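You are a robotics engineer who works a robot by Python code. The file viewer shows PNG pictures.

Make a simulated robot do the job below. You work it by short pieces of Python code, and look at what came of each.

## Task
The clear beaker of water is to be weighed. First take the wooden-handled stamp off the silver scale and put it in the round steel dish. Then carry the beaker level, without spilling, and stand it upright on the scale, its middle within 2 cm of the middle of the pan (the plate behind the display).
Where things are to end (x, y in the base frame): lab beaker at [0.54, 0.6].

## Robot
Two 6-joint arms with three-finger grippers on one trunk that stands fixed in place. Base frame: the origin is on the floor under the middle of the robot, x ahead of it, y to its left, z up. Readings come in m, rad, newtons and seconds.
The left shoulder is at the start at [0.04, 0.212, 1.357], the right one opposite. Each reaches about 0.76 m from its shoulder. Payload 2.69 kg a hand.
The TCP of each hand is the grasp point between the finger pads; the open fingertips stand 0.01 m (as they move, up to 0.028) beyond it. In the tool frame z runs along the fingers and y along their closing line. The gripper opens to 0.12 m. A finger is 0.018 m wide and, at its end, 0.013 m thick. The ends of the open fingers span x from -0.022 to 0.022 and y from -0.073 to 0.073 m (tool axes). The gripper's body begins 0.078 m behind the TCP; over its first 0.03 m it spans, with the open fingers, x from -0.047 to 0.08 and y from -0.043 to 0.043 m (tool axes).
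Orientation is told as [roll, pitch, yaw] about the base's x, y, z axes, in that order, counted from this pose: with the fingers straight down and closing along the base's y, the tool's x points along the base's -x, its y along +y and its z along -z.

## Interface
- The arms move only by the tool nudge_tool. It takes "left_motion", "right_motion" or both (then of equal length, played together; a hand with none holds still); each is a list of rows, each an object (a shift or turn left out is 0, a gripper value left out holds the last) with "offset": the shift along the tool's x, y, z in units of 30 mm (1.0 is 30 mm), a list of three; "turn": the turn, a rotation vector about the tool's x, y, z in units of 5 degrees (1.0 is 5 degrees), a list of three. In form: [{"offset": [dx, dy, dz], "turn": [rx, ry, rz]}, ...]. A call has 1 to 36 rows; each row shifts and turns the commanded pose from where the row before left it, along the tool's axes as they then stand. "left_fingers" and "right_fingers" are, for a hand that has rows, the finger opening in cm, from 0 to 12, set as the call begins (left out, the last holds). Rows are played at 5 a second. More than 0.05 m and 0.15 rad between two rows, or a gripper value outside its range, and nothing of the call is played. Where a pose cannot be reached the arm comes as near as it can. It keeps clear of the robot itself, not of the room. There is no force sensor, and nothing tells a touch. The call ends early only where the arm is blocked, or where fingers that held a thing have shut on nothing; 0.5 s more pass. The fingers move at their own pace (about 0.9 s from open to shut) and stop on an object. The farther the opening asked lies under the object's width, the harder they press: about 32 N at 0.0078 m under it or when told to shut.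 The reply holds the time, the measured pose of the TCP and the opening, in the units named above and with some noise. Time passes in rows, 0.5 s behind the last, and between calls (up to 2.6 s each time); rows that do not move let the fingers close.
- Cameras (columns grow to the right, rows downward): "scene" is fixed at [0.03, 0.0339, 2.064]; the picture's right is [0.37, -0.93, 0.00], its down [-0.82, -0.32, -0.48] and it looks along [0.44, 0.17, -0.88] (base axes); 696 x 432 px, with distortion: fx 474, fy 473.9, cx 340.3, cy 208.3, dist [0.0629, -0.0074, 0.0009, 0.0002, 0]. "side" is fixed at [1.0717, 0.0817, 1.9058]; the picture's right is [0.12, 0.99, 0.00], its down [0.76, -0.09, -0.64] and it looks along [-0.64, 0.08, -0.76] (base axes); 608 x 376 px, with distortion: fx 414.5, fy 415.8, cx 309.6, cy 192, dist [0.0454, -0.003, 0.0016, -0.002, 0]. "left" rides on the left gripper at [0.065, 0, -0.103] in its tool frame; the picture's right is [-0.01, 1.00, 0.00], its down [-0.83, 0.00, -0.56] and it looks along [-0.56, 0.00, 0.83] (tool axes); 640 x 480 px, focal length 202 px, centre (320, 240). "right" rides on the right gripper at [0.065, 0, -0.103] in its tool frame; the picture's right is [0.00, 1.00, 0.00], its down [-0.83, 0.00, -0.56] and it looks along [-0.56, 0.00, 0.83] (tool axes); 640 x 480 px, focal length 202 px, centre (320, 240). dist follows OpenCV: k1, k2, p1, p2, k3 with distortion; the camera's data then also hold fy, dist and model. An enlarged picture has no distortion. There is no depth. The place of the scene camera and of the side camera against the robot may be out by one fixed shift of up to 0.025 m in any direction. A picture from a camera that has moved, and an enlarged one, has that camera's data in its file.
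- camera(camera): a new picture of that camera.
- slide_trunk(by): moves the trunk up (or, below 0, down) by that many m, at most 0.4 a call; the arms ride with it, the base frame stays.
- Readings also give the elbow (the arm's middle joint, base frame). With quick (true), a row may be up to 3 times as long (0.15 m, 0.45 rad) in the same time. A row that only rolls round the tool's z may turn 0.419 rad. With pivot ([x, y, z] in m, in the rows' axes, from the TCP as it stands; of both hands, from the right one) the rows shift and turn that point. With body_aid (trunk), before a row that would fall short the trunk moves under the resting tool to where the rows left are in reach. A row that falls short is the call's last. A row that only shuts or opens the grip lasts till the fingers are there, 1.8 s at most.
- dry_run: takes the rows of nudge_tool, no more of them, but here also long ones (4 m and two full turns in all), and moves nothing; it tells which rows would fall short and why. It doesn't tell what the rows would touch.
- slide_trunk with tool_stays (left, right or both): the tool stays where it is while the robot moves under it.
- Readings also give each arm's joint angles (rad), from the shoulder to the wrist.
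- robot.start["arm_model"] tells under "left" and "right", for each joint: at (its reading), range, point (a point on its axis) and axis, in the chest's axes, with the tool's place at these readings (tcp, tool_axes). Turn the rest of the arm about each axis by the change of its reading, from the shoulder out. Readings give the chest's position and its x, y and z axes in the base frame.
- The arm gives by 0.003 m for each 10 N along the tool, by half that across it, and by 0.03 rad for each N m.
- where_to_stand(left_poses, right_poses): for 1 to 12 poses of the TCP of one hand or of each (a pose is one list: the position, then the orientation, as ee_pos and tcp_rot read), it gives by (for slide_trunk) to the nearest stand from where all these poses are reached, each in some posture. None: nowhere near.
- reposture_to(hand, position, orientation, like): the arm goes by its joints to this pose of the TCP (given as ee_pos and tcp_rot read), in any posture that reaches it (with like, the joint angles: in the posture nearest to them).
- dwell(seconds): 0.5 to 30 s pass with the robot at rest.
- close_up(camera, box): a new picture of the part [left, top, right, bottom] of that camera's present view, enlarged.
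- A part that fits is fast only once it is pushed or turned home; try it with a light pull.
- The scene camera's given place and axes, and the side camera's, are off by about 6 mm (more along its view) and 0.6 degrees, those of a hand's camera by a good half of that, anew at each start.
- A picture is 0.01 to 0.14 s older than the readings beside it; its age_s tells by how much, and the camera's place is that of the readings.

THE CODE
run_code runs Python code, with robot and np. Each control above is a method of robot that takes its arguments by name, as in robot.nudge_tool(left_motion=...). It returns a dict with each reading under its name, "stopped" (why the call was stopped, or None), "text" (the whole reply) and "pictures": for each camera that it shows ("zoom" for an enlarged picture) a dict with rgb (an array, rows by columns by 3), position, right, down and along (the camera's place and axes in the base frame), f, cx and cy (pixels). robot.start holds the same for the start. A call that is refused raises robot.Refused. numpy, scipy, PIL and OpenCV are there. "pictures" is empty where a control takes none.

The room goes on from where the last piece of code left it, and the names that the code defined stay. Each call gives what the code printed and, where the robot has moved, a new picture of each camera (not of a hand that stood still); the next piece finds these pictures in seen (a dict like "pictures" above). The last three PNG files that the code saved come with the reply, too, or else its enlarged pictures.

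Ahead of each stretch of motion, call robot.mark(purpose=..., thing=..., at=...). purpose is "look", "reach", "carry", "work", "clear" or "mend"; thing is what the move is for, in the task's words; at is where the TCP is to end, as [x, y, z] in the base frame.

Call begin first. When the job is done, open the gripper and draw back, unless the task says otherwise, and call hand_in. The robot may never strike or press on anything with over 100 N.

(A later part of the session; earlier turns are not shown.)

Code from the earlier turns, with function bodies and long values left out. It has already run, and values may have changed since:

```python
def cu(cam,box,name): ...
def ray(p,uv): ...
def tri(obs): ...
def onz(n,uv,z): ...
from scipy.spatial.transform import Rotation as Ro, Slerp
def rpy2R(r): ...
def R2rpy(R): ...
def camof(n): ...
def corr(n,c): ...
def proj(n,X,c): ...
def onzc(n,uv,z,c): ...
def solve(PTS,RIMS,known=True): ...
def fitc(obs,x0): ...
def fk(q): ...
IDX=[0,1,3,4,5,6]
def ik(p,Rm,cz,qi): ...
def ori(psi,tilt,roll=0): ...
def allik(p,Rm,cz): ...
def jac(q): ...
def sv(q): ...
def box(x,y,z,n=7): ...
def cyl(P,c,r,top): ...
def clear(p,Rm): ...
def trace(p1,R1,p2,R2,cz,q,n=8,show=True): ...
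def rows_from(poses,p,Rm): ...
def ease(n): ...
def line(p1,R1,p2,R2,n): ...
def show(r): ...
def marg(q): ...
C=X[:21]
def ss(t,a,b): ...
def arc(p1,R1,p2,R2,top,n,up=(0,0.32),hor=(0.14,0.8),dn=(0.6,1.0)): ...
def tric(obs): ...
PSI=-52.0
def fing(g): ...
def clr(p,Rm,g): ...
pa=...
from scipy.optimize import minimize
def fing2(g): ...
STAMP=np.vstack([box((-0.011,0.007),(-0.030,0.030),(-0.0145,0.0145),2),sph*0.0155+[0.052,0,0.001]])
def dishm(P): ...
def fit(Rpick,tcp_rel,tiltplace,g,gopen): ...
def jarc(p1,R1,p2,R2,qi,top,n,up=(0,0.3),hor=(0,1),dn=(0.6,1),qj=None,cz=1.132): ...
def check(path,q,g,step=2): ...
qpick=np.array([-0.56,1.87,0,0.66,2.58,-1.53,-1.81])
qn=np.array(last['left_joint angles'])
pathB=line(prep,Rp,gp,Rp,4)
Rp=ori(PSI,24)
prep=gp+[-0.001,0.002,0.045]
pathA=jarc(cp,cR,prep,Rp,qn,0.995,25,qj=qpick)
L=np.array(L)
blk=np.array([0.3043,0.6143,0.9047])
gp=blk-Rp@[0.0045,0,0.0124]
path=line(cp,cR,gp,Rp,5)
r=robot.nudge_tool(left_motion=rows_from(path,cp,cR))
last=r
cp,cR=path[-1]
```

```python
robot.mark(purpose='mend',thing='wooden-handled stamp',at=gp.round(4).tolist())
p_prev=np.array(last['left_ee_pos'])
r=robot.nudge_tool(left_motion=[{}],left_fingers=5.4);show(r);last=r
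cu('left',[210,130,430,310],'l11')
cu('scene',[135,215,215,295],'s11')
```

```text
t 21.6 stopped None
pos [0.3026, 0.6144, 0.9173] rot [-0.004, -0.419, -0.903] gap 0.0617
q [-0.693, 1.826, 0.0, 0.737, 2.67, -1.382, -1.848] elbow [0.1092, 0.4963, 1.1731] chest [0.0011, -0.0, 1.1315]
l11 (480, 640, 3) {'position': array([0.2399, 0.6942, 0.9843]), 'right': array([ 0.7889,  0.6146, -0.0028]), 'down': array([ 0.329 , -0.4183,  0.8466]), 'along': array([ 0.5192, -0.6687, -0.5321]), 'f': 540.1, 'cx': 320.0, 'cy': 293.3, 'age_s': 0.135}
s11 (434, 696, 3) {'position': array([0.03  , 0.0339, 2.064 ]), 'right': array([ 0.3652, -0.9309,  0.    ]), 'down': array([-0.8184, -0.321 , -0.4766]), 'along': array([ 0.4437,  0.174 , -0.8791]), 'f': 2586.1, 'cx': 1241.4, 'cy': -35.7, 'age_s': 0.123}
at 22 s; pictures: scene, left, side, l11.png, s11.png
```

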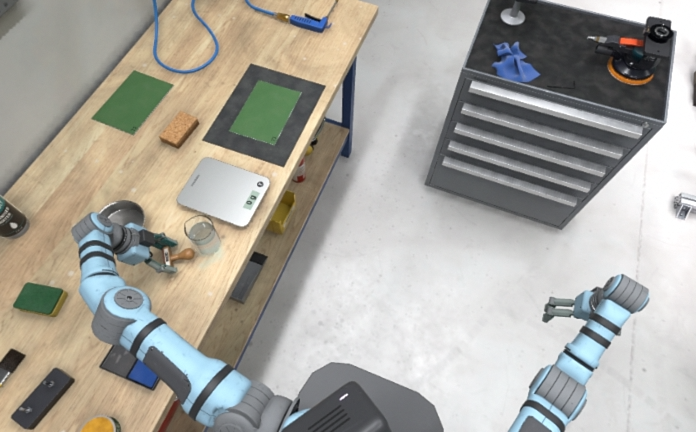

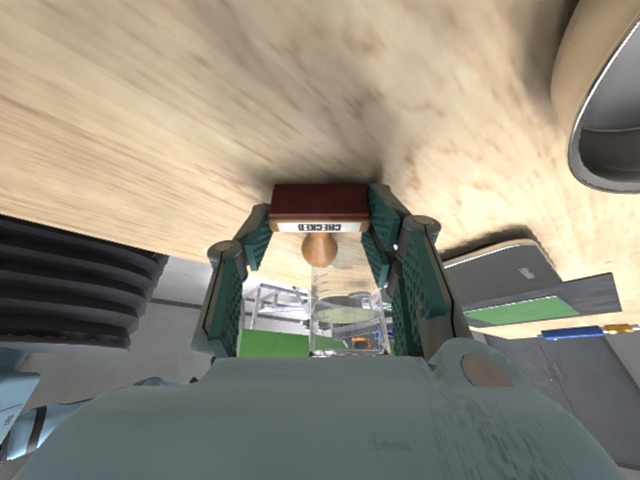

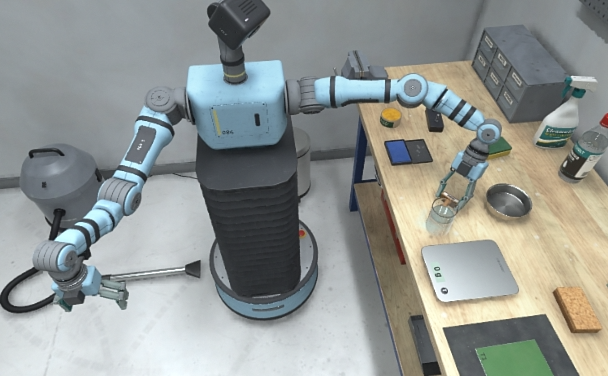

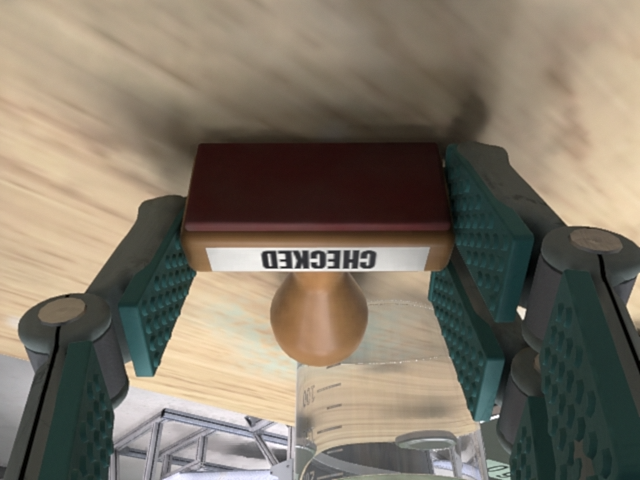

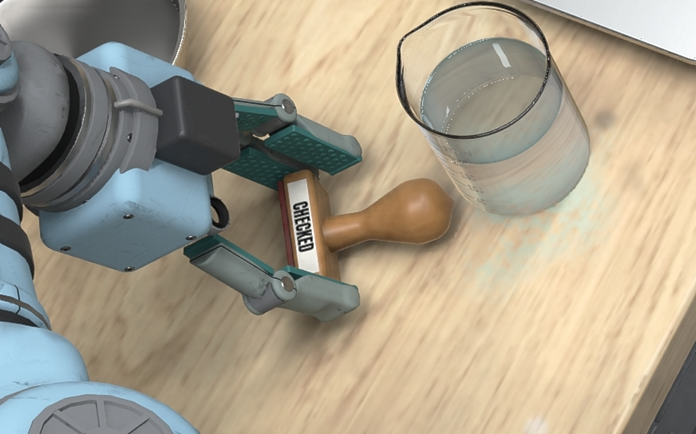

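```python
cp=np.array([0.3025,0.6142,0.9172]);cR=rpy2R(last['left_tcp_rot'])
Sw=Ro.from_euler('z',-52,degrees=True).apply(STAMP)+[0.3033,0.6133,0.8973]
Sl=(Sw-cp)@cR
PQ=56
Rq=Ro.from_euler('z',PQ+51.75,degrees=True).as_matrix()@cR@Ro.from_euler('y',-2.5,degrees=True).as_matrix();print(np.degrees(R2rpy(Rq)))
DC=np.array([0.342,0.7757,0])
def bestxy(Sl,Rq,gopen=0.067):
    A=Sl@Rq.T;z=0.892-A[:,2].min();F=fing2(gopen)@Rq.T
    f=lambda v:-min(dishm(A+[*v,z]),dishm(F+[*v,z]))
    s=minimize(f,[0,0],method='Nelder-Mead',options=dict(initial_simplex=[[0,0],[.01,0],[0,-.01]],xatol=1e-5,fatol=1e-6))
    return DC+[*s.x,z],-s.fun
pq,m=bestxy(Sl,Rq);print(pq,m)
above=pq+[0,0,0.038]
qn=np.array(last['left_joint angles']);n=28
pathC=jarc(cp,cR,above,Rq,qn,0.982,n,up=(0,0.28),hor=(0.1,1),dn=(0.8,1),qj=np.array([-0.9,2,0,0.5,2.5,-1,0]))
pathC=[(p+np.array([-0.011,0.009,0])*(ss(t,0,0.16)-ss(t,0.3,0.8)),Rm) for (p,Rm),t in zip(pathC,np.linspace(0,1,n+1)[1:])]
q=qn
for p,Rm in pathC:
    q,e,_=ik(p,Rm,1.132,q);A=Sl@Rm.T+p
    print(p.round(3),q[IDX].round(2),round(e,4),'beaker',round(cyl(A,[0.385,0.55],0.034,0.98),3),'spout',round(cyl(A,[0.385,0.58],0.009,0.982),3),'dish',round(cyl(A,DC[:2],0.065,0.924),3),clr(p,Rm,0.062)['fdish'])
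rw=rows_from(pathC,cp,cR);print('max turn',max(np.linalg.norm(x['turn']) for x in rw)*5/57.3)
print(robot.dry_run(left_motion=rows_from(pathC+[(pq,Rq)],cp,cR))['text'])
```

```text
[ -0.23395072 -26.50691121  56.0230822 ]
[0.33814699 0.76202107 0.92679839] 0.0018382240690203652
[0.301 0.615 0.92 ] [-0.7   1.83  0.72  2.68 -1.39 -1.86] 0.0 beaker 0.007 spout 0.027 dish 0.071 0.034
[0.298 0.618 0.927] [-0.67  1.82  0.71  2.65 -1.42 -1.85] 0.0 beaker 0.011 spout 0.03 dish 0.069 0.034
[0.294 0.621 0.938] [-0.63  1.82  0.69  2.62 -1.46 -1.85] 0.0 beaker 0.015 spout 0.034 dish 0.067 0.035
[0.292 0.624 0.951] [-0.59  1.83  0.66  2.59 -1.5  -1.83] 0.0 beaker 0.019 spout 0.035 dish 0.065 0.038
[0.292 0.626 0.963] [-0.56  1.84  0.65  2.57 -1.52 -1.79] 0.0 beaker 0.019 spout 0.034 dish 0.062 0.045
[0.293 0.629 0.974] [-0.55  1.85  0.63  2.56 -1.54 -1.75] 0.0 beaker 0.02 spout 0.033 dish 0.06 0.047
[0.294 0.633 0.98 ] [-0.55  1.87  0.61  2.56 -1.55 -1.7 ] 0.0 beaker 0.022 spout 0.032 dish 0.058 0.045
[0.295 0.639 0.982] [-0.57  1.88  0.59  2.57 -1.53 -1.64] 0.0 beaker 0.025 spout 0.032 dish 0.054 0.041
[0.297 0.645 0.982] [-0.58  1.89  0.58  2.57 -1.52 -1.56] 0.0 beaker 0.03 spout 0.034 dish 0.048 0.036
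[0.298 0.652 0.982] [-0.6   1.89  0.57  2.57 -1.49 -1.48] 0.0 beaker 0.037 spout 0.038 dish 0.043 0.031
[0.301 0.659 0.982] [-0.62  1.9   0.56  2.58 -1.47 -1.39] 0.0 beaker 0.046 spout 0.045 dish 0.037 0.028
[0.303 0.667 0.982] [-0.65  1.91  0.54  2.58 -1.44 -1.29] 0.0 beaker 0.057 spout 0.054 dish 0.03 0.026
[0.306 0.676 0.982] [-0.67  1.92  0.53  2.57 -1.4  -1.18] 0.0 beaker 0.069 spout 0.066 dish 0.025 0.026
[0.309 0.684 0.982] [-0.69  1.93  0.53  2.57 -1.37 -1.06] 0.0 beaker 0.083 spout 0.079 dish 0.023 0.026
[0.312 0.693 0.982] [-0.71  1.94  0.52  2.57 -1.33 -0.95] 0.0 beaker 0.096 spout 0.092 dish 0.021 0.027
[0.315 0.701 0.982] [-0.73  1.95  0.51  2.56 -1.29 -0.83] 0.0 beaker 0.102 spout 0.101 dish 0.017 0.027
[0.318 0.71  0.982] [-0.75  1.96  0.51  2.56 -1.25 -0.71] 0.0 beaker 0.108 spout 0.106 dish 0.017 0.028
[0.322 0.718 0.982] [-0.77  1.97  0.51  2.55 -1.21 -0.6 ] 0.0 beaker 0.116 spout 0.113 dish 0.017 0.028
[0.325 0.725 0.982] [-0.79  1.98  0.5   2.55 -1.17 -0.49] 0.0 beaker 0.12 spout 0.118 dish 0.018 0.028
[0.327 0.732 0.982] [-0.81  1.98  0.5   2.54 -1.14 -0.39] 0.0 beaker 0.126 spout 0.123 dish 0.02 0.027
[0.33  0.739 0.982] [-0.83  1.99  0.49  2.54 -1.1  -0.29] 0.0 beaker 0.131 spout 0.128 dish 0.021 0.027
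[0.332 0.745 0.982] [-0.85  2.    0.49  2.54 -1.07 -0.21] 0.0 beaker 0.137 spout 0.133 dish 0.022 0.027
[0.334 0.75  0.982] [-0.87  2.    0.49  2.54 -1.04 -0.14] 0.0 beaker 0.142 spout 0.138 dish 0.022 0.026
[0.335 0.754 0.979] [-0.88  2.    0.49  2.54 -1.01 -0.08] 0.0 beaker 0.147 spout 0.142 dish 0.02 0.022
[0.336 0.758 0.974] [-0.9   2.    0.5   2.54 -0.98 -0.02] 0.0 beaker 0.15 spout 0.146 dish 0.015 0.018
[0.337 0.76  0.97 ] [-0.92  2.    0.5   2.54 -0.95  0.01] 0.0 beaker 0.153 spout 0.149 dish 0.011 0.013
[0.338 0.762 0.966] [-0.93  2.    0.51  2.55 -0.94  0.03] 0.0 beaker 0.155 spout 0.15 dish 0.007 0.009
[0.338 0.762 0.965] [-0.94  2.    0.51  2.55 -0.93  0.04] 0.0 beaker 0.155 spout 0.151 dish 0.006 0.007
max turn 0.12005814032018353
every row is in reach
at 22 s; pictures: scene, side
```

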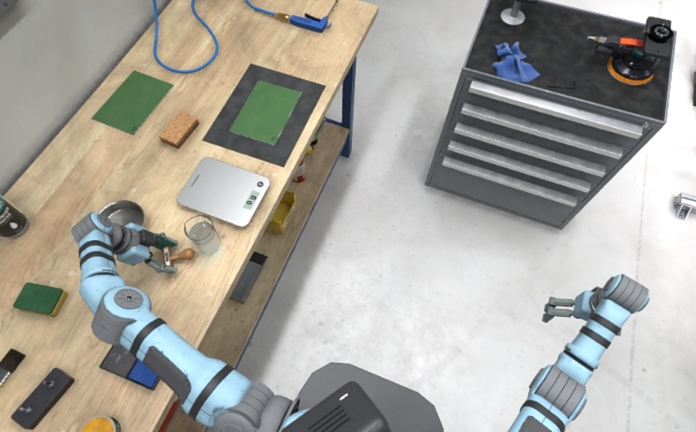

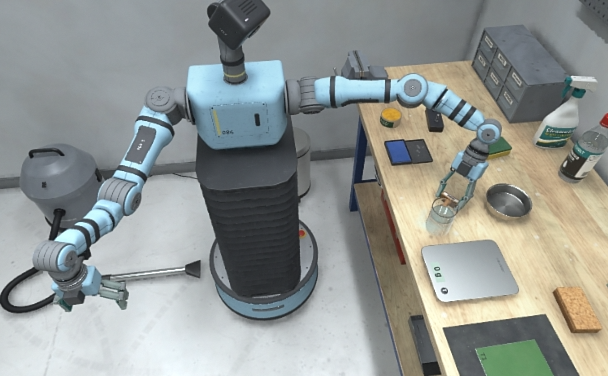

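```python
robot.mark(purpose='carry',thing='wooden-handled stamp',at=pq.round(4).tolist())
r=robot.nudge_tool(left_motion=rw);show(r);last=r;cp,cR=pathC[-1];print(cp,R2rpy(cR))
cu('left',[180,70,460,280],'l12')
cu('side',[475,165,545,230],'d12')
cu('scene',[85,180,155,255],'s12')
```

```text
t 27.5 stopped None
pos [0.338, 0.7622, 0.9662] rot [-0.007, -0.46, 0.971] gap 0.0617
q [-0.941, 2.0, 0.0, 0.494, 2.562, -0.942, 0.023] elbow [0.1565, 0.48, 1.1769] chest [0.0011, 0.0001, 1.1315]
[0.33814699 0.76202107 0.96479839] [-0.00408321 -0.46263288  0.97778724]
l12 (480, 640, 3) {'position': array([0.2788, 0.6773, 1.0296]), 'right': array([-0.8221,  0.5692, -0.0052]), 'down': array([0.2795, 0.4115, 0.8676]), 'along': array([ 0.496 ,  0.7118, -0.4974]), 'f': 463.0, 'cx': 320.0, 'cy': 388.6, 'age_s': 0.136}
d12 (378, 608, 3) {'position': array([1.0717, 0.0817, 1.9058]), 'right': array([0.1212, 0.9926, 0.    ]), 'down': array([ 0.7588, -0.0926, -0.6447]), 'along': array([-0.6399,  0.0781, -0.7644]), 'f': 2429.7, 'cx': -860.9, 'cy': 157.4, 'age_s': 0.127}
s12 (434, 696, 3) {'position': array([0.03  , 0.0339, 2.064 ]), 'right': array([ 0.3652, -0.9309,  0.    ]), 'down': array([-0.8184, -0.321 , -0.4766]), 'along': array([ 0.4437,  0.174 , -0.8791]), 'f': 2770.6, 'cx': 1617.9, 'cy': 164.3, 'age_s': 0.124}
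at 28 s; pictures: scene, left, side, l12.png, d12.png, s12.png
```

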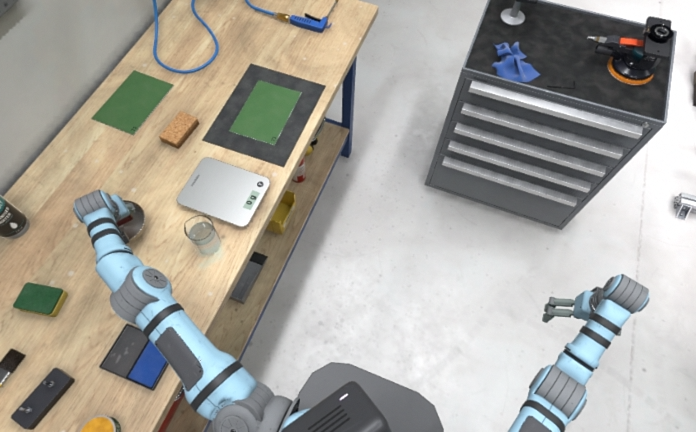

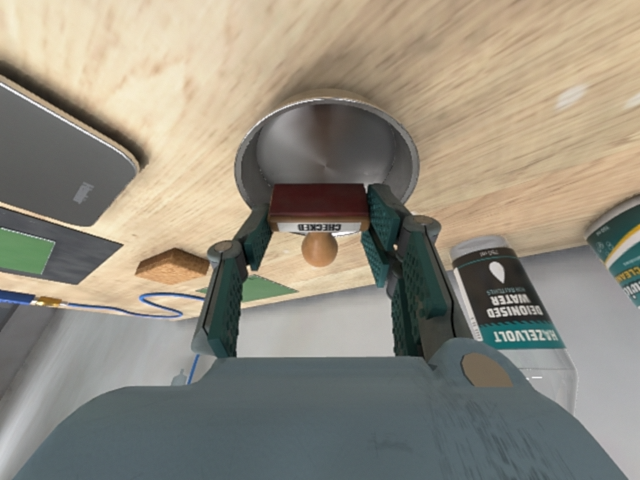

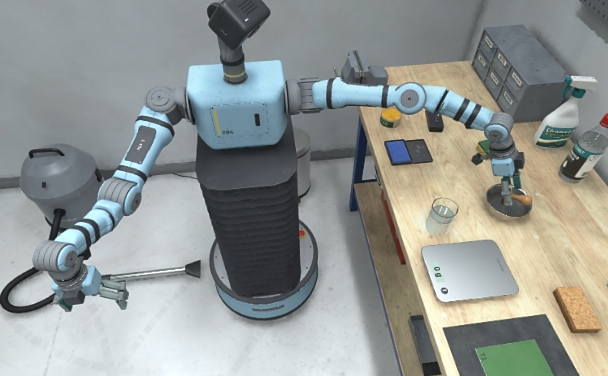

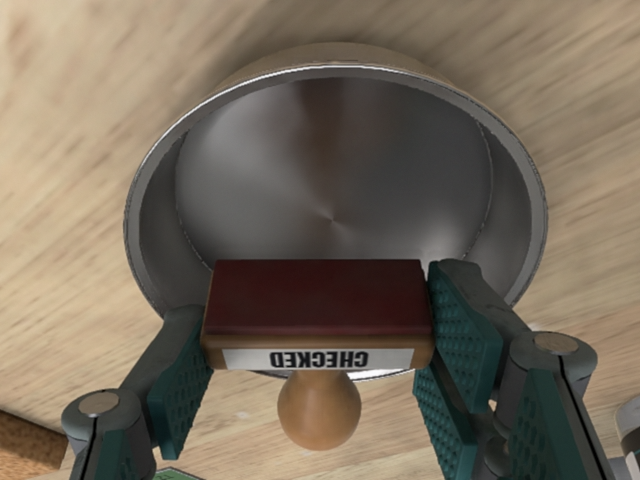

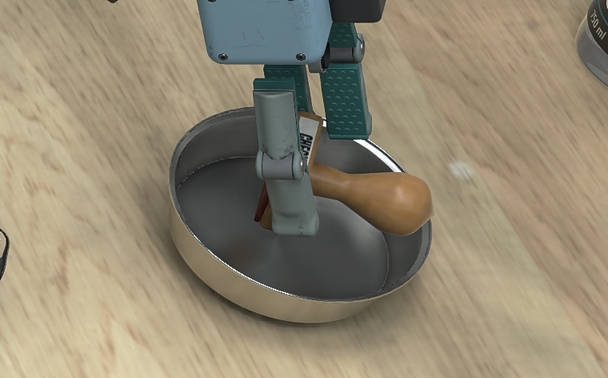

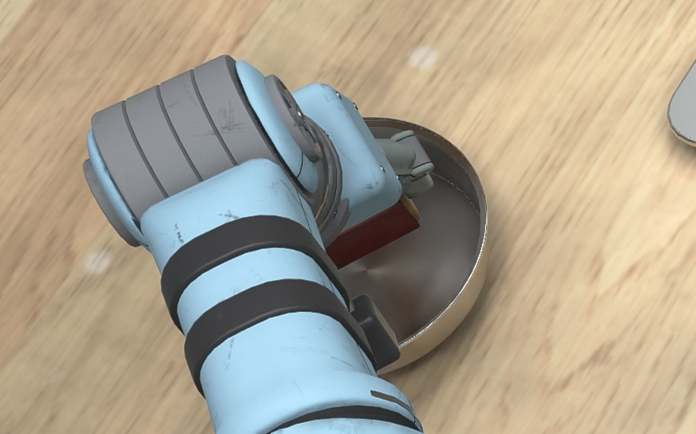

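```python
rim=fitc([('l12',[(124,225),(150,150),(225,90),(340,62),(450,88),(520,142),(548,215),(530,283),(145,297)]),('d12',[(169,185),(195,125),(245,107),(431,235),(400,285),(340,301),(260,286),(200,245)]),('s12',[(420,124),(470,162),(488,220),(465,296),(420,338)])],[0.34,0.77,0.92,0.065]);print(rim)
print('inner',fitc([('l12',[(139,225),(165,157),(230,103),(340,77),(445,101),(505,148),(532,215),(518,272)])]+[('l8',[(116,150),(505,160)])],[0.34,0.77,0.923,0.06]))
k=tric([('l12',(319,408)),('d12',(402,204))]);print('knob',k,np.linalg.norm(k[0][:2]-rim[0][:2]))
print('tip',onzc('d12',(433,213),k[0][2],C),np.linalg.norm(onzc('d12',(433,213),k[0][2],C)[:2]-rim[0][:2]))
print('centre',tric([('l12',(331,220)),('s12',(368,271)),('l4',(265,240))]))
```

```text
(array([0.3416, 0.7752, 0.9227, 0.0648]), np.float64(0.002))
inner (array([0.3419, 0.7769, 0.9207, 0.0614]), np.float64(0.0007))
knob (array([0.3686, 0.8069, 0.9487]), np.float64(0.0004)) 0.04164000480307363
tip [0.37643841 0.8189978  0.9487    ] 0.0559639333665093
centre (array([0.3428, 0.7768, 0.8917]), np.float64(0.0009))
at 28 s; pictures: none, as the robot has not moved
```

```python
cp=0.3*cp+0.7*np.array(last['left_ee_pos'])
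pq=np.array([0.3383,0.7625,0.9272])
path=line(cp,cR,pq,cR,6)
robot.mark(purpose='carry',thing='wooden-handled stamp',at=pq.round(4).tolist())
r=robot.nudge_tool(left_motion=rows_from(path,cp,cR));show(r);last=r;cp,cR=path[-1]
cu('left',[160,70,480,310],'l13')
cu('side',[475,165,545,230],'d13')
```

```text
t 29.2 stopped None
pos [0.3385, 0.7625, 0.9313] rot [-0.008, -0.472, 0.981] gap 0.0617
q [-1.054, 1.988, 0.0, 0.531, 2.651, -0.829, 0.021] elbow [0.156, 0.4786, 1.1669] chest [-0.0011, -0.002, 1.1316]
l13 (480, 640, 3) {'position': array([0.278 , 0.6764, 0.9939]), 'right': array([-0.8267,  0.5626, -0.0048]), 'down': array([0.2696, 0.4037, 0.8743]), 'along': array([ 0.4938,  0.7215, -0.4855]), 'f': 405.1, 'cx': 320.0, 'cy': 340.0, 'age_s': 0.12}
d13 (378, 608, 3) {'position': array([1.0717, 0.0817, 1.9058]), 'right': array([0.1212, 0.9926, 0.    ]), 'down': array([ 0.7588, -0.0926, -0.6447]), 'along': array([-0.6399,  0.0781, -0.7644]), 'f': 2429.7, 'cx': -860.9, 'cy': 157.4, 'age_s': 0.111}
at 29 s; pictures: scene, left, side, l13.png, d13.png
```

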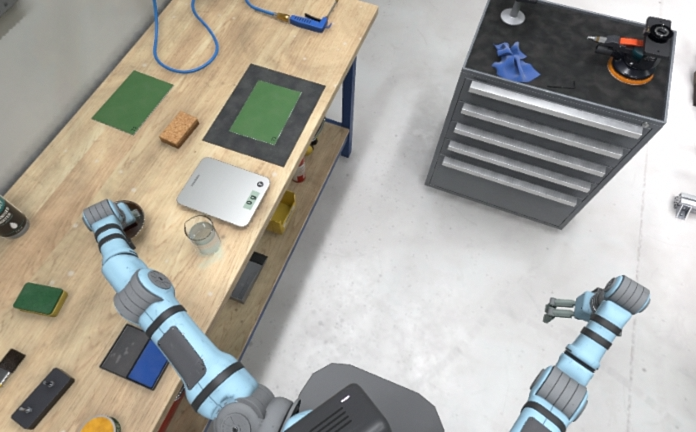

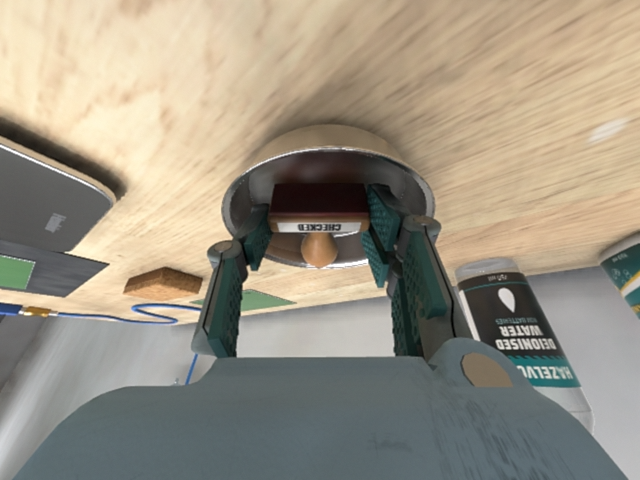

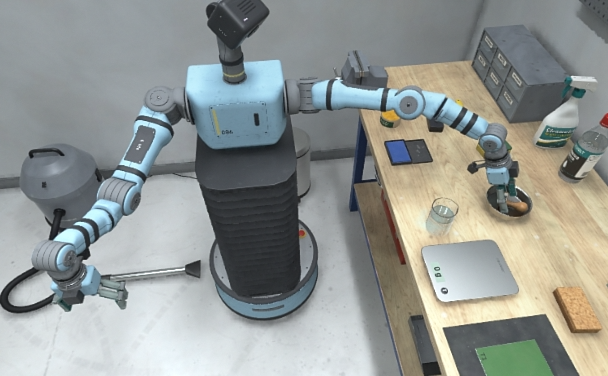

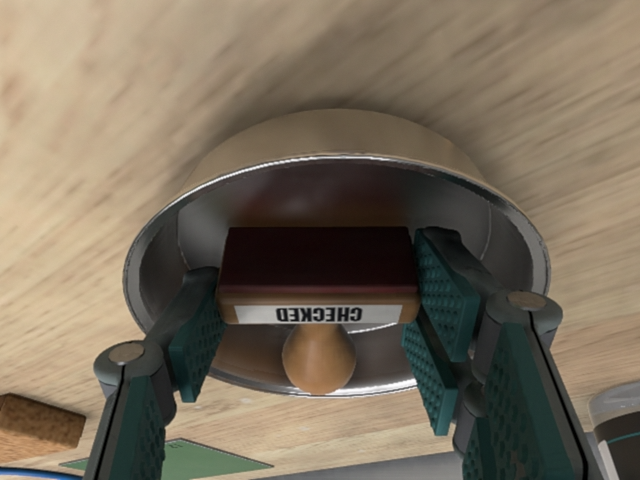

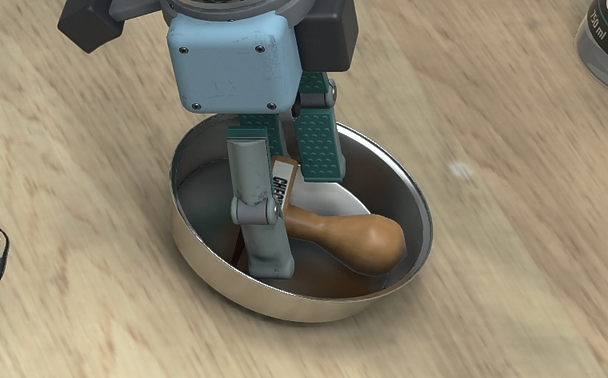

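```python
up=cp+np.array([-0.001,-0.002,0.045])
path=[(cp,cR),(cp,cR)]+line(cp,cR,up,cR,5)
robot.mark(purpose='clear',thing='wooden-handled stamp',at=up.round(4).tolist())
r=robot.nudge_tool(left_motion=rows_from(path,cp,cR),left_fingers=6.9);show(r);last=r;cp,cR=path[-1];print(cp)
cu('left',[180,70,460,280],'l14')
cu('side',[475,165,545,230],'d14')
cu('scene',[170,205,240,265],'s14')
```

```text
t 31.3 stopped None
pos [0.3392, 0.7594, 0.9723] rot [0.001, -0.464, 0.977] gap 0.0686
q [-0.855, 1.991, 0.0, 0.559, 2.447, -0.934, 0.091] elbow [0.148, 0.4819, 1.1906] chest [0.0, 0.0003, 1.1329]
[0.3373 0.7605 0.9722]
l14 (480, 640, 3) {'position': array([0.2799, 0.6746, 1.0345]), 'right': array([-0.8272,  0.5619,  0.0012]), 'down': array([0.2774, 0.4064, 0.8705]), 'along': array([ 0.4886,  0.7204, -0.4921]), 'f': 463.0, 'cx': 320.0, 'cy': 388.6, 'age_s': 0.12}
d14 (378, 608, 3) {'position': array([1.0717, 0.0817, 1.9058]), 'right': array([0.1212, 0.9926, 0.    ]), 'down': array([ 0.7588, -0.0926, -0.6447]), 'along': array([-0.6399,  0.0781, -0.7644]), 'f': 2429.7, 'cx': -860.9, 'cy': 157.4, 'age_s': 0.111}
s14 (434, 696, 3) {'position': array([0.03  , 0.0339, 2.064 ]), 'right': array([ 0.3652, -0.9309,  0.    ]), 'down': array([-0.8184, -0.321 , -0.4766]), 'along': array([ 0.4437,  0.174 , -0.8791]), 'f': 3438.7, 'cx': 1323.3, 'cy': 24.2, 'age_s': 0.108}
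at 31 s; pictures: scene, left, side, l14.png, d14.png, s14.png
```

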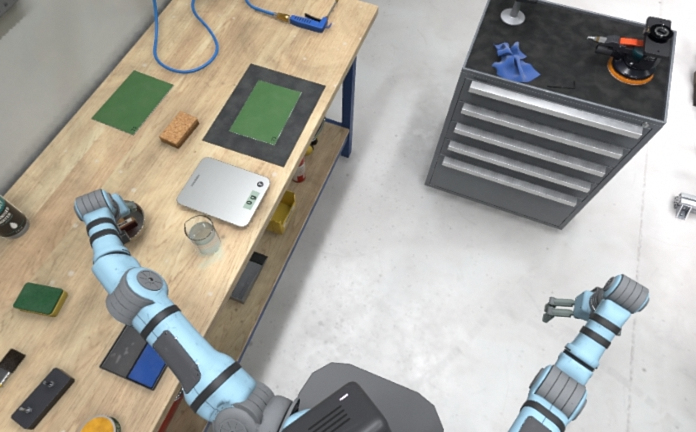

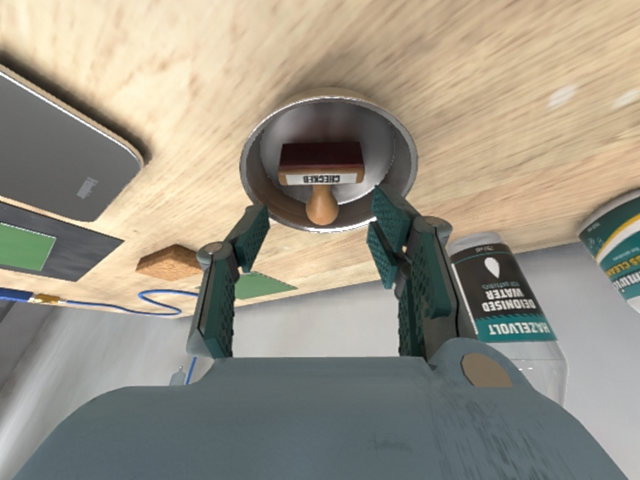

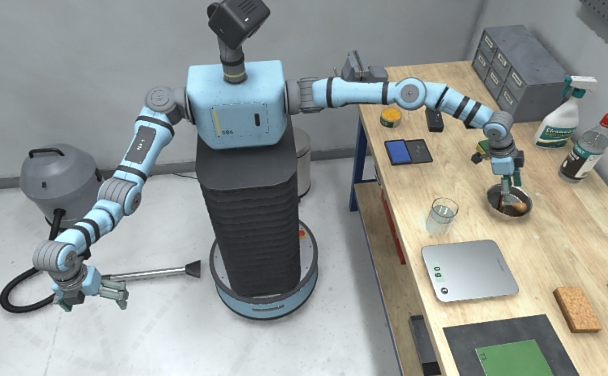

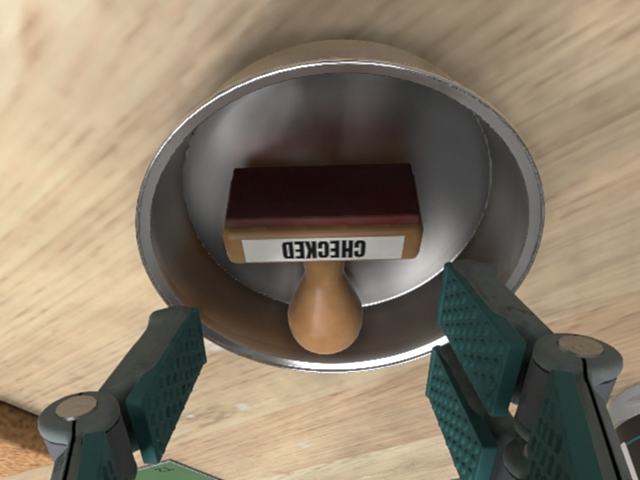

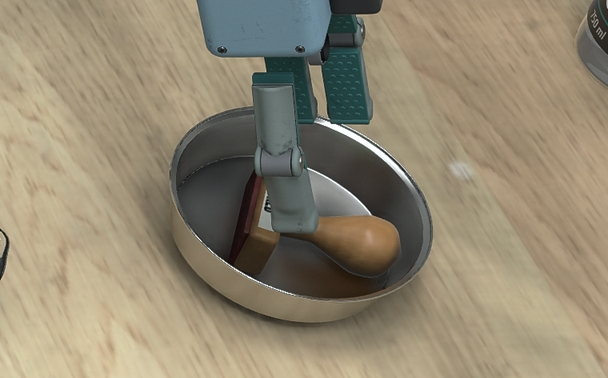

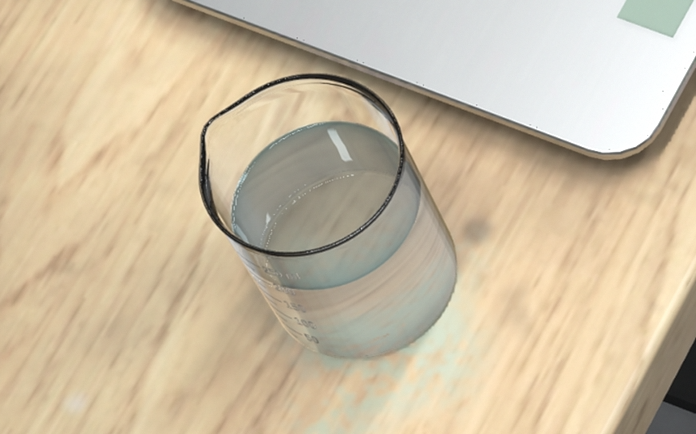

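```python
BK=np.array([0.3851,0.5503,0.939]);PAN=np.array([0.5393,0.600,0.939+0.0185])
Rb=ori(64,52);Rpl=ori(54,52)
gb=BK-0.0035*Rb[:,2];gpl=PAN-0.0035*Rpl[:,2]
preb=gb+[-0.005,-0.01,0.07]
cp=0.3*cp+0.7*np.array(last['left_ee_pos']);qn=np.array(last['left_joint angles'])
qb=np.array([-0.4,2.15,0,2.0,0.97,-1.28,2.0])
for nm,pa in (('j',jarc(cp,cR,preb,Rb,qn,1.04,22,up=(0,0.4),hor=(0,0.92),dn=(0.78,1),qj=qb)),('c',arc(cp,cR,preb,Rb,1.04,18,up=(0,0.42),hor=(0,0.92),dn=(0.75,1)))):
    print(nm);q=check(pa,qn,0.11)
pathA=pa
pathB=line(preb,Rb,gb,Rb,6);q=check(pathB,q,0.11,1)
pathC=arc(gb,Rb,gpl,Rpl,gpl[2]+0.018,24,up=(0,0.25),hor=(0.14,0.84),dn=(0.74,1));q=check(pathC,q,0.068)
print(robot.dry_run(left_motion=rows_from(pathA+pathB[1::2]+pathC[1::2],cp,cR))['text'])
```

```text
Traceback (most recent call last):
  File "code34", line 8, in <module>
    for nm,pa in (('j',jarc(cp,cR,preb,Rb,qn,1.04,22,up=(0,0.4),hor=(0,0.92),dn=(0.78,1),qj=qb)),('c',arc(cp,cR,preb,Rb,1.04,18,up=(0,0.42),hor=(0,0.92),dn=(0.75,1)))):
                       ~~~~^^^^^^^^^^^^^^^^^^^^^^^^^^^^^^^^^^^^^^^^^^^^^^^^^^^^^^^^^^^^^^^^^^^^
  File "code24", line 4, in jarc
    assert ea<1e-4 and eb<1e-4 and qa[1]>1.7 and qb[1]>1.7,(qa,qb,ea,eb)
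           ^^^^^^^^^^^^^^^^^^^^^^^^^^^^^^^^^^^^^^^^^^^^^^^
AssertionError: (array([-0.9717088 ,  2.07852334,  0.        ,  0.21022886,  2.65396757,
       -1.20055495, -0.05957381]), array([-0.21290305,  2.09415081,  0.        ,  2.10109726,  0.9861023 ,
       -1.34176467,  1.95794822]), np.float64(0.0012913117484057528), np.float64(1.0982253830226935e-08))
at 31 s; pictures: none, as the robot has not moved
```

```python
pathA=arc(cp,cR,preb,Rb,1.04,18,up=(0,0.5),hor=(0,0.95),dn=(0.75,1));q=check(pathA,qn,0.11,1)
pathB=line(preb,Rb,gb,Rb,6);q=check(pathB,q,0.11,1)
pathC=arc(gb,Rb,gpl,Rpl,gpl[2]+0.018,24,up=(0,0.25),hor=(0.14,0.84),dn=(0.74,1));q=check(pathC,q,0.068)
print(robot.dry_run(left_motion=rows_from(pathA+pathB[1::2]+pathC[1::2],cp,cR))['text'])
```

```text
[0.339 0.758 0.974] [-0.82  1.99  0.59  2.41 -0.93  0.11] 0.0 -0.015 tilt 27 {'beak': 0.084, 'dish': 0.098, 'low': 1.008, 'fbeak': 0.102, 'fdish': 0.017, 'flow': 0.9419}
[0.34  0.752 0.98 ] [-0.69  1.96  0.7   2.23 -0.92  0.22] 0.0 -0.018 tilt 27 {'beak': 0.081, 'dish': 0.104, 'low': 1.013, 'fbeak': 0.099, 'fdish': 0.023, 'flow': 0.9477}
[0.342 0.743 0.989] [-0.52  1.93  0.83  2.   -0.93  0.36] 0.0 -0.022 tilt 28 {'beak': 0.077, 'dish': 0.114, 'low': 1.02, 'fbeak': 0.094, 'fdish': 0.032, 'flow': 0.9567}
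[0.344 0.731 1.   ] [-0.34  1.88  0.98  1.76 -0.99  0.52] 0.0 -0.024 tilt 30 {'beak': 0.072, 'dish': 0.127, 'low': 1.028, 'fbeak': 0.088, 'fdish': 0.043, 'flow': 0.9676}
[0.347 0.716 1.012] [-0.15  1.82  1.13  1.53 -1.09  0.66] 0.0 -0.024 tilt 32 {'beak': 0.07, 'dish': 0.141, 'low': 1.037, 'fbeak': 0.081, 'fdish': 0.054, 'flow': 0.9793}
[0.35  0.699 1.023] [ 0.03  1.75  1.27  1.33 -1.22  0.78] 0.0 -0.019 tilt 33 {'beak': 0.069, 'dish': 0.155, 'low': 1.044, 'fbeak': 0.073, 'fdish': 0.065, 'flow': 0.9903}
[0.353 0.68  1.032] [ 0.24  1.62  1.41  1.11 -1.4   0.84] 0.0 -0.005 tilt 36 {'beak': 0.07, 'dish': 0.169, 'low': 1.049, 'fbeak': 0.067, 'fdish': 0.075, 'flow': 0.9992}
[0.357 0.66  1.038] [ 0.31  1.57  1.53  1.01 -1.5   0.92] 0.0025 -0.0 tilt 38 {'beak': 0.071, 'dish': 0.183, 'low': 1.05, 'fbeak': 0.06, 'fdish': 0.085, 'flow': 1.005}
[0.36 0.64 1.04] [ 0.29  1.57  1.64  0.97 -1.54  1.04] 0.004 -0.0 tilt 40 {'beak': 0.069, 'dish': 0.194, 'low': 1.047, 'fbeak': 0.05, 'fdish': 0.093, 'flow': 1.007}
[0.364 0.62  1.04 ] [ 0.27  1.57  1.76  0.92 -1.58  1.16] 0.0036 -0.0 tilt 43 {'beak': 0.067, 'dish': 0.205, 'low': 1.043, 'fbeak': 0.042, 'fdish': 0.102, 'flow': 1.007}
[0.368 0.601 1.04 ] [ 0.25  1.57  1.86  0.88 -1.61  1.26] 0.0011 -0.0 tilt 45 {'beak': 0.07, 'dish': 0.217, 'low': 1.039, 'fbeak': 0.037, 'fdish': 0.113, 'flow': 1.0071}
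[0.371 0.583 1.04 ] [ 0.07  1.75  1.94  0.95 -1.49  1.49] 0.0 -0.017 tilt 47 {'beak': 0.075, 'dish': 0.229, 'low': 1.035, 'fbeak': 0.036, 'fdish': 0.125, 'flow': 1.0071}
[0.373 0.568 1.04 ] [-0.04  1.87  2.    0.97 -1.42  1.65] 0.0 -0.028 tilt 49 {'beak': 0.081, 'dish': 0.24, 'low': 1.032, 'fbeak': 0.037, 'fdish': 0.136, 'flow': 1.0071}
[0.376 0.555 1.039] [-0.12  1.96  2.05  0.98 -1.38  1.78] 0.0 -0.036 tilt 50 {'beak': 0.087, 'dish': 0.249, 'low': 1.028, 'fbeak': 0.037, 'fdish': 0.145, 'flow': 1.0063}
[0.377 0.546 1.033] [-0.19  2.02  2.08  0.96 -1.36  1.89] 0.0 -0.04 tilt 51 {'beak': 0.087, 'dish': 0.252, 'low': 1.02, 'fbeak': 0.029, 'fdish': 0.148, 'flow': 1.0}
[0.378 0.54  1.023] [-0.25  2.06  2.1   0.94 -1.34  1.98] 0.0 -0.042 tilt 52 {'beak': 0.084, 'dish': 0.251, 'low': 1.009, 'fbeak': 0.021, 'fdish': 0.147, 'flow': 0.9903}
[0.379 0.538 1.015] [-0.29  2.07  2.11  0.91 -1.33  2.03] 0.0 -0.043 tilt 52 {'beak': 0.08, 'dish': 0.248, 'low': 1.0, 'fbeak': 0.017, 'fdish': 0.144, 'flow': 0.9818}
[0.379 0.538 1.011] [-0.3   2.07  2.11  0.91 -1.33  2.04] 0.0 -0.043 tilt 52 {'beak': 0.078, 'dish': 0.246, 'low': 0.996, 'fbeak': 0.017, 'fdish': 0.142, 'flow': 0.9784}
[0.379 0.539 1.005] [-0.33  2.07  2.11  0.89 -1.32  2.05] 0.0 -0.043 tilt 52 {'beak': 0.073, 'dish': 0.241, 'low': 0.99, 'fbeak': 0.016, 'fdish': 0.137, 'flow': 0.972}
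[0.38  0.541 0.992] [-0.37  2.06  2.1   0.86 -1.31  2.09] 0.0 -0.043 tilt 52 {'beak': 0.064, 'dish': 0.232, 'low': 0.977, 'fbeak': 0.016, 'fdish': 0.129, 'flow': 0.9595}
[0.381 0.543 0.976] [-0.44  2.07  2.09  0.82 -1.28  2.14] 0.0 -0.043 tilt 52 {'beak': 0.052, 'dish': 0.221, 'low': 0.961, 'fbeak': 0.016, 'fdish': 0.119, 'flow': 0.9434}
[0.383 0.545 0.96 ] [-0.51  2.08  2.07  0.78 -1.25  2.19] 0.0 -0.045 tilt 52 {'beak': 0.041, 'dish': 0.21, 'low': 0.945, 'fbeak': 0.016, 'fdish': 0.11, 'flow': 0.9274}
[0.383 0.547 0.948] [-0.57  2.09  2.06  0.75 -1.22  2.24] 0.0 -0.047 tilt 52 {'beak': 0.031, 'dish': 0.201, 'low': 0.933, 'fbeak': 0.016, 'fdish': 0.105, 'flow': 0.9149}
[0.384 0.548 0.941] [-0.6   2.1   2.05  0.74 -1.21  2.27] 0.0 -0.048 tilt 52 {'beak': 0.026, 'dish': 0.197, 'low': 0.926, 'fbeak': 0.016, 'fdish': 0.103, 'flow': 0.9084}
[0.384 0.548 0.95 ] [-0.55  2.09  2.05  0.76 -1.23  2.23] 0.0 -0.047 tilt 52 {'beak': 0.032, 'dish': 0.202, 'low': 0.935, 'fbeak': -0.005, 'fdish': 0.114, 'flow': 0.9176}
[0.384 0.548 0.969] [-0.47  2.07  2.06  0.8  -1.25  2.15] 0.0 -0.045 tilt 52 {'beak': 0.042, 'dish': 0.212, 'low': 0.954, 'fbeak': -0.005, 'fdish': 0.12, 'flow': 0.9358}
[0.393 0.551 0.978] [-0.47  2.1   2.03  0.83 -1.21  2.12] 0.0 -0.049 tilt 52 {'beak': 0.044, 'dish': 0.215, 'low': 0.963, 'fbeak': -0.012, 'fdish': 0.121, 'flow': 0.9449}
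[0.411 0.557 0.978] [-0.53  2.17  1.95  0.86 -1.11  2.13] 0.0 -0.059 tilt 52 {'beak': 0.033, 'dish': 0.209, 'low': 0.963, 'fbeak': -0.022, 'fdish': 0.119, 'flow': 0.9449}
[0.436 0.565 0.978] [-0.61  2.25  1.83  0.9  -0.98  2.12] 0.0 -0.067 tilt 52 {'beak': 0.018, 'dish': 0.202, 'low': 0.963, 'fbeak': -0.017, 'fdish': 0.119, 'flow': 0.9449}
[0.464 0.574 0.978] [-0.7   2.32  1.69  0.96 -0.84  2.09] 0.0 -0.059 tilt 52 {'beak': 0.0, 'dish': 0.197, 'low': 0.963, 'fbeak': -0.007, 'fdish': 0.123, 'flow': 0.9449}
[0.492 0.583 0.978] [-0.79  2.39  1.53  1.05 -0.72  2.02] 0.0 -0.049 tilt 52 {'beak': -0.001, 'dish': 0.193, 'low': 0.963, 'fbeak': 0.004, 'fdish': 0.131, 'flow': 0.9449}
[0.516 0.591 0.978] [-0.87  2.43  1.39  1.15 -0.62  1.93] 0.0 -0.041 tilt 52 {'beak': 0.004, 'dish': 0.192, 'low': 0.963, 'fbeak': 0.02, 'fdish': 0.139, 'flow': 0.9449}
[0.531 0.596 0.978] [-0.93  2.46  1.29  1.25 -0.56  1.85] 0.0 -0.036 tilt 52 {'beak': 0.009, 'dish': 0.192, 'low': 0.963, 'fbeak': 0.031, 'fdish': 0.144, 'flow': 0.9449}
[0.538 0.598 0.973] [-0.97  2.47  1.24  1.28 -0.53  1.83] 0.0 -0.033 tilt 52 {'beak': 0.01, 'dish': 0.191, 'low': 0.957, 'fbeak': 0.033, 'fdish': 0.144, 'flow': 0.9398}
[0.538 0.598 0.964] [-0.99  2.48  1.24  1.25 -0.52  1.86] 0.0 -0.033 tilt 52 {'beak': 0.009, 'dish': 0.188, 'low': 0.949, 'fbeak': 0.029, 'fdish': 0.143, 'flow': 0.9311}
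[0.538 0.598 0.96 ] [-1.    2.48  1.23  1.24 -0.51  1.88] 0.0 -0.033 tilt 52 {'beak': 0.008, 'dish': 0.187, 'low': 0.945, 'fbeak': 0.029, 'fdish': 0.142, 'flow': 0.9269}
left hand would fall short: row 8, 9, 10, 11, 12, 13, 15, 17, 19, 20, 21 (row 8: the arm can't take that pose from this posture; short by 0.022 m and 0.035 rad; another posture of the arm reaches the last pose; with body_aid the robot looks for a place from which the rows are in reach)
at 31 s; pictures: scene, side
```

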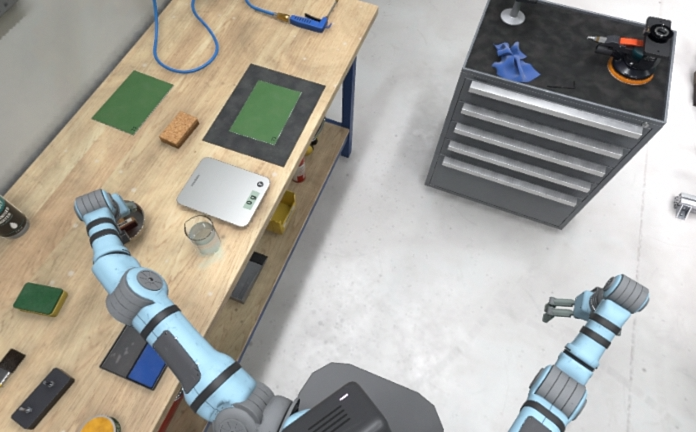

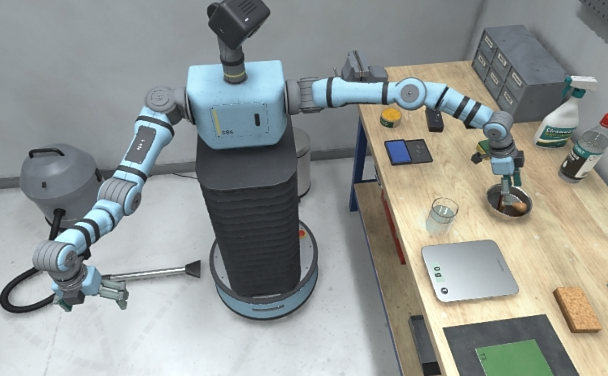

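```python
n=18
pathA=arc(cp,cR,preb,Rb,1.035,n,up=(0,0.5),hor=(0,0.95),dn=(0.75,1))
pathA=[(p+np.array([0.026,0,0])*np.sin(np.pi*ss(t,0,0.95)),Rm) for (p,Rm),t in zip(pathA,np.linspace(0,1,n+1)[1:])]
q=check(pathA,qn,0.11,1)
print(robot.dry_run(left_motion=rows_from(pathA+pathB[1::2]+pathC[1::2],cp,cR))['text'])
```

```text
[0.34  0.758 0.974] [-0.83  1.99  0.58  2.42 -0.93  0.11] 0.0 -0.015 tilt 27 {'beak': 0.084, 'dish': 0.098, 'low': 1.008, 'fbeak': 0.102, 'fdish': 0.017, 'flow': 0.9417}
[0.343 0.752 0.98 ] [-0.73  1.98  0.68  2.27 -0.91  0.2 ] 0.0 -0.018 tilt 27 {'beak': 0.08, 'dish': 0.103, 'low': 1.012, 'fbeak': 0.098, 'fdish': 0.022, 'flow': 0.9471}
[0.348 0.743 0.988] [-0.59  1.96  0.8   2.08 -0.91  0.34] 0.0 -0.021 tilt 28 {'beak': 0.073, 'dish': 0.112, 'low': 1.018, 'fbeak': 0.094, 'fdish': 0.03, 'flow': 0.9554}
[0.354 0.731 0.998] [-0.46  1.94  0.93  1.89 -0.93  0.49] 0.0 -0.025 tilt 30 {'beak': 0.066, 'dish': 0.122, 'low': 1.026, 'fbeak': 0.088, 'fdish': 0.041, 'flow': 0.9656}
[0.362 0.716 1.009] [-0.34  1.92  1.06  1.71 -0.97  0.65] 0.0 -0.028 tilt 32 {'beak': 0.061, 'dish': 0.134, 'low': 1.034, 'fbeak': 0.082, 'fdish': 0.051, 'flow': 0.9764}
[0.369 0.699 1.019] [-0.25  1.91  1.19  1.56 -1.02  0.8 ] 0.0 -0.032 tilt 33 {'beak': 0.061, 'dish': 0.147, 'low': 1.04, 'fbeak': 0.077, 'fdish': 0.062, 'flow': 0.9865}
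[0.377 0.68  1.028] [-0.19  1.9   1.32  1.44 -1.06  0.95] 0.0 -0.034 tilt 36 {'beak': 0.064, 'dish': 0.16, 'low': 1.044, 'fbeak': 0.072, 'fdish': 0.07, 'flow': 0.9948}
[0.382 0.66  1.033] [-0.14  1.9   1.45  1.33 -1.11  1.09] 0.0 -0.036 tilt 38 {'beak': 0.065, 'dish': 0.174, 'low': 1.045, 'fbeak': 0.066, 'fdish': 0.077, 'flow': 1.0002}
[0.386 0.64  1.035] [-0.12  1.9   1.57  1.23 -1.16  1.23] 0.0 -0.037 tilt 40 {'beak': 0.062, 'dish': 0.186, 'low': 1.042, 'fbeak': 0.057, 'fdish': 0.085, 'flow': 1.002}
[0.388 0.62  1.035] [-0.11  1.9   1.69  1.15 -1.21  1.37] 0.0 -0.036 tilt 43 {'beak': 0.059, 'dish': 0.198, 'low': 1.038, 'fbeak': 0.048, 'fdish': 0.095, 'flow': 1.002}
[0.388 0.601 1.035] [-0.11  1.91  1.8   1.08 -1.25  1.5 ] 0.0 -0.037 tilt 45 {'beak': 0.061, 'dish': 0.211, 'low': 1.034, 'fbeak': 0.041, 'fdish': 0.107, 'flow': 1.0021}
[0.386 0.583 1.035] [-0.13  1.94  1.89  1.04 -1.28  1.62] 0.0 -0.037 tilt 47 {'beak': 0.066, 'dish': 0.224, 'low': 1.03, 'fbeak': 0.037, 'fdish': 0.12, 'flow': 1.0021}
[0.384 0.568 1.035] [-0.15  1.97  1.96  1.01 -1.31  1.73] 0.0 -0.039 tilt 49 {'beak': 0.074, 'dish': 0.236, 'low': 1.027, 'fbeak': 0.035, 'fdish': 0.132, 'flow': 1.0021}
[0.382 0.555 1.034] [-0.18  2.01  2.03  0.99 -1.33  1.83] 0.0 -0.041 tilt 50 {'beak': 0.081, 'dish': 0.245, 'low': 1.023, 'fbeak': 0.03, 'fdish': 0.141, 'flow': 1.0015}
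[0.38  0.546 1.029] [-0.22  2.04  2.07  0.96 -1.33  1.92] 0.0 -0.042 tilt 51 {'beak': 0.083, 'dish': 0.25, 'low': 1.016, 'fbeak': 0.025, 'fdish': 0.146, 'flow': 0.9963}
[0.379 0.54  1.021] [-0.26  2.06  2.1   0.93 -1.33  1.99] 0.0 -0.043 tilt 52 {'beak': 0.083, 'dish': 0.25, 'low': 1.006, 'fbeak': 0.019, 'fdish': 0.146, 'flow': 0.9883}
[0.379 0.538 1.014] [-0.29  2.07  2.11  0.91 -1.33  2.03] 0.0 -0.043 tilt 52 {'beak': 0.079, 'dish': 0.247, 'low': 0.999, 'fbeak': 0.017, 'fdish': 0.144, 'flow': 0.9812}
[0.379 0.538 1.011] [-0.3   2.07  2.11  0.91 -1.33  2.04] 0.0 -0.043 tilt 52 {'beak': 0.078, 'dish': 0.246, 'low': 0.996, 'fbeak': 0.017, 'fdish': 0.142, 'flow': 0.9784}
every row is in reach
at 31 s; pictures: scene, side
```

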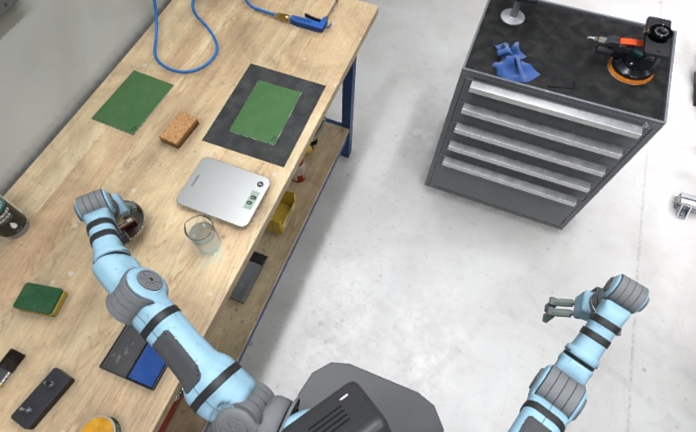

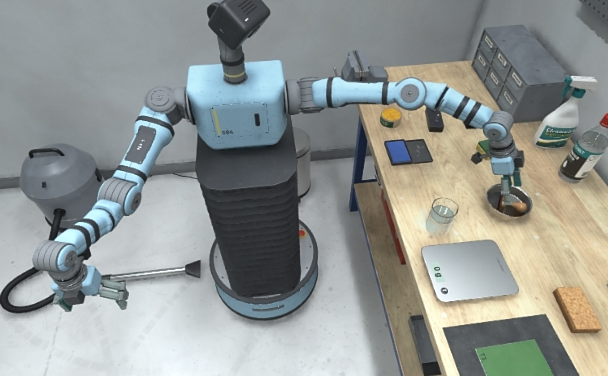

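```python
robot.mark(purpose='reach',thing='clear beaker of water',at=gb.round(4).tolist())
r=robot.nudge_tool(left_motion=rows_from(pathA,cp,cR),left_fingers=11.0);show(r);last=r;cp,cR=pathA[-1];print(cp,R2rpy(cR))
cu('left',[160,0,480,280],'l15')
cu('side',[380,130,480,245],'d15')
cu('scene',[160,190,250,280],'s15')
```

```text
t 35.1 stopped None
pos [0.3777, 0.5382, 1.0108] rot [-0.007, -0.913, 1.12] gap 0.1094
q [-0.286, 2.047, 0.0, 2.124, 0.888, -1.347, 2.028] elbow [0.102, 0.4727, 1.2503] chest [0.0002, 0.0004, 1.1329]
[0.37889096 0.53782109 1.01115482] [ 0.         -0.90757121  1.11701072]
l15 (480, 640, 3) {'position': array([0.3237, 0.4307, 1.0222]), 'right': array([-8.954e-01,  4.451e-01, -7.000e-04]), 'down': array([0.0296, 0.0612, 0.9977]), 'along': array([ 0.4441,  0.8934, -0.0679]), 'f': 347.2, 'cx': 320.0, 'cy': 411.4, 'age_s': 0.138}
d15 (378, 608, 3) {'position': array([1.0717, 0.0817, 1.9058]), 'right': array([0.1212, 0.9926, 0.    ]), 'down': array([ 0.7588, -0.0926, -0.6447]), 'along': array([-0.6399,  0.0781, -0.7644]), 'f': 1367.8, 'cx': -91.9, 'cy': 203.7, 'age_s': 0.129}
s15 (434, 696, 3) {'position': array([0.03  , 0.0339, 2.064 ]), 'right': array([ 0.3652, -0.9309,  0.    ]), 'down': array([-0.8184, -0.321 , -0.4766]), 'along': array([ 0.4437,  0.174 , -0.8791]), 'f': 2294.6, 'cx': 998.2, 'cy': 88.3, 'age_s': 0.125}
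at 35 s; pictures: scene, left, side, l15.png, d15.png, s15.png
```

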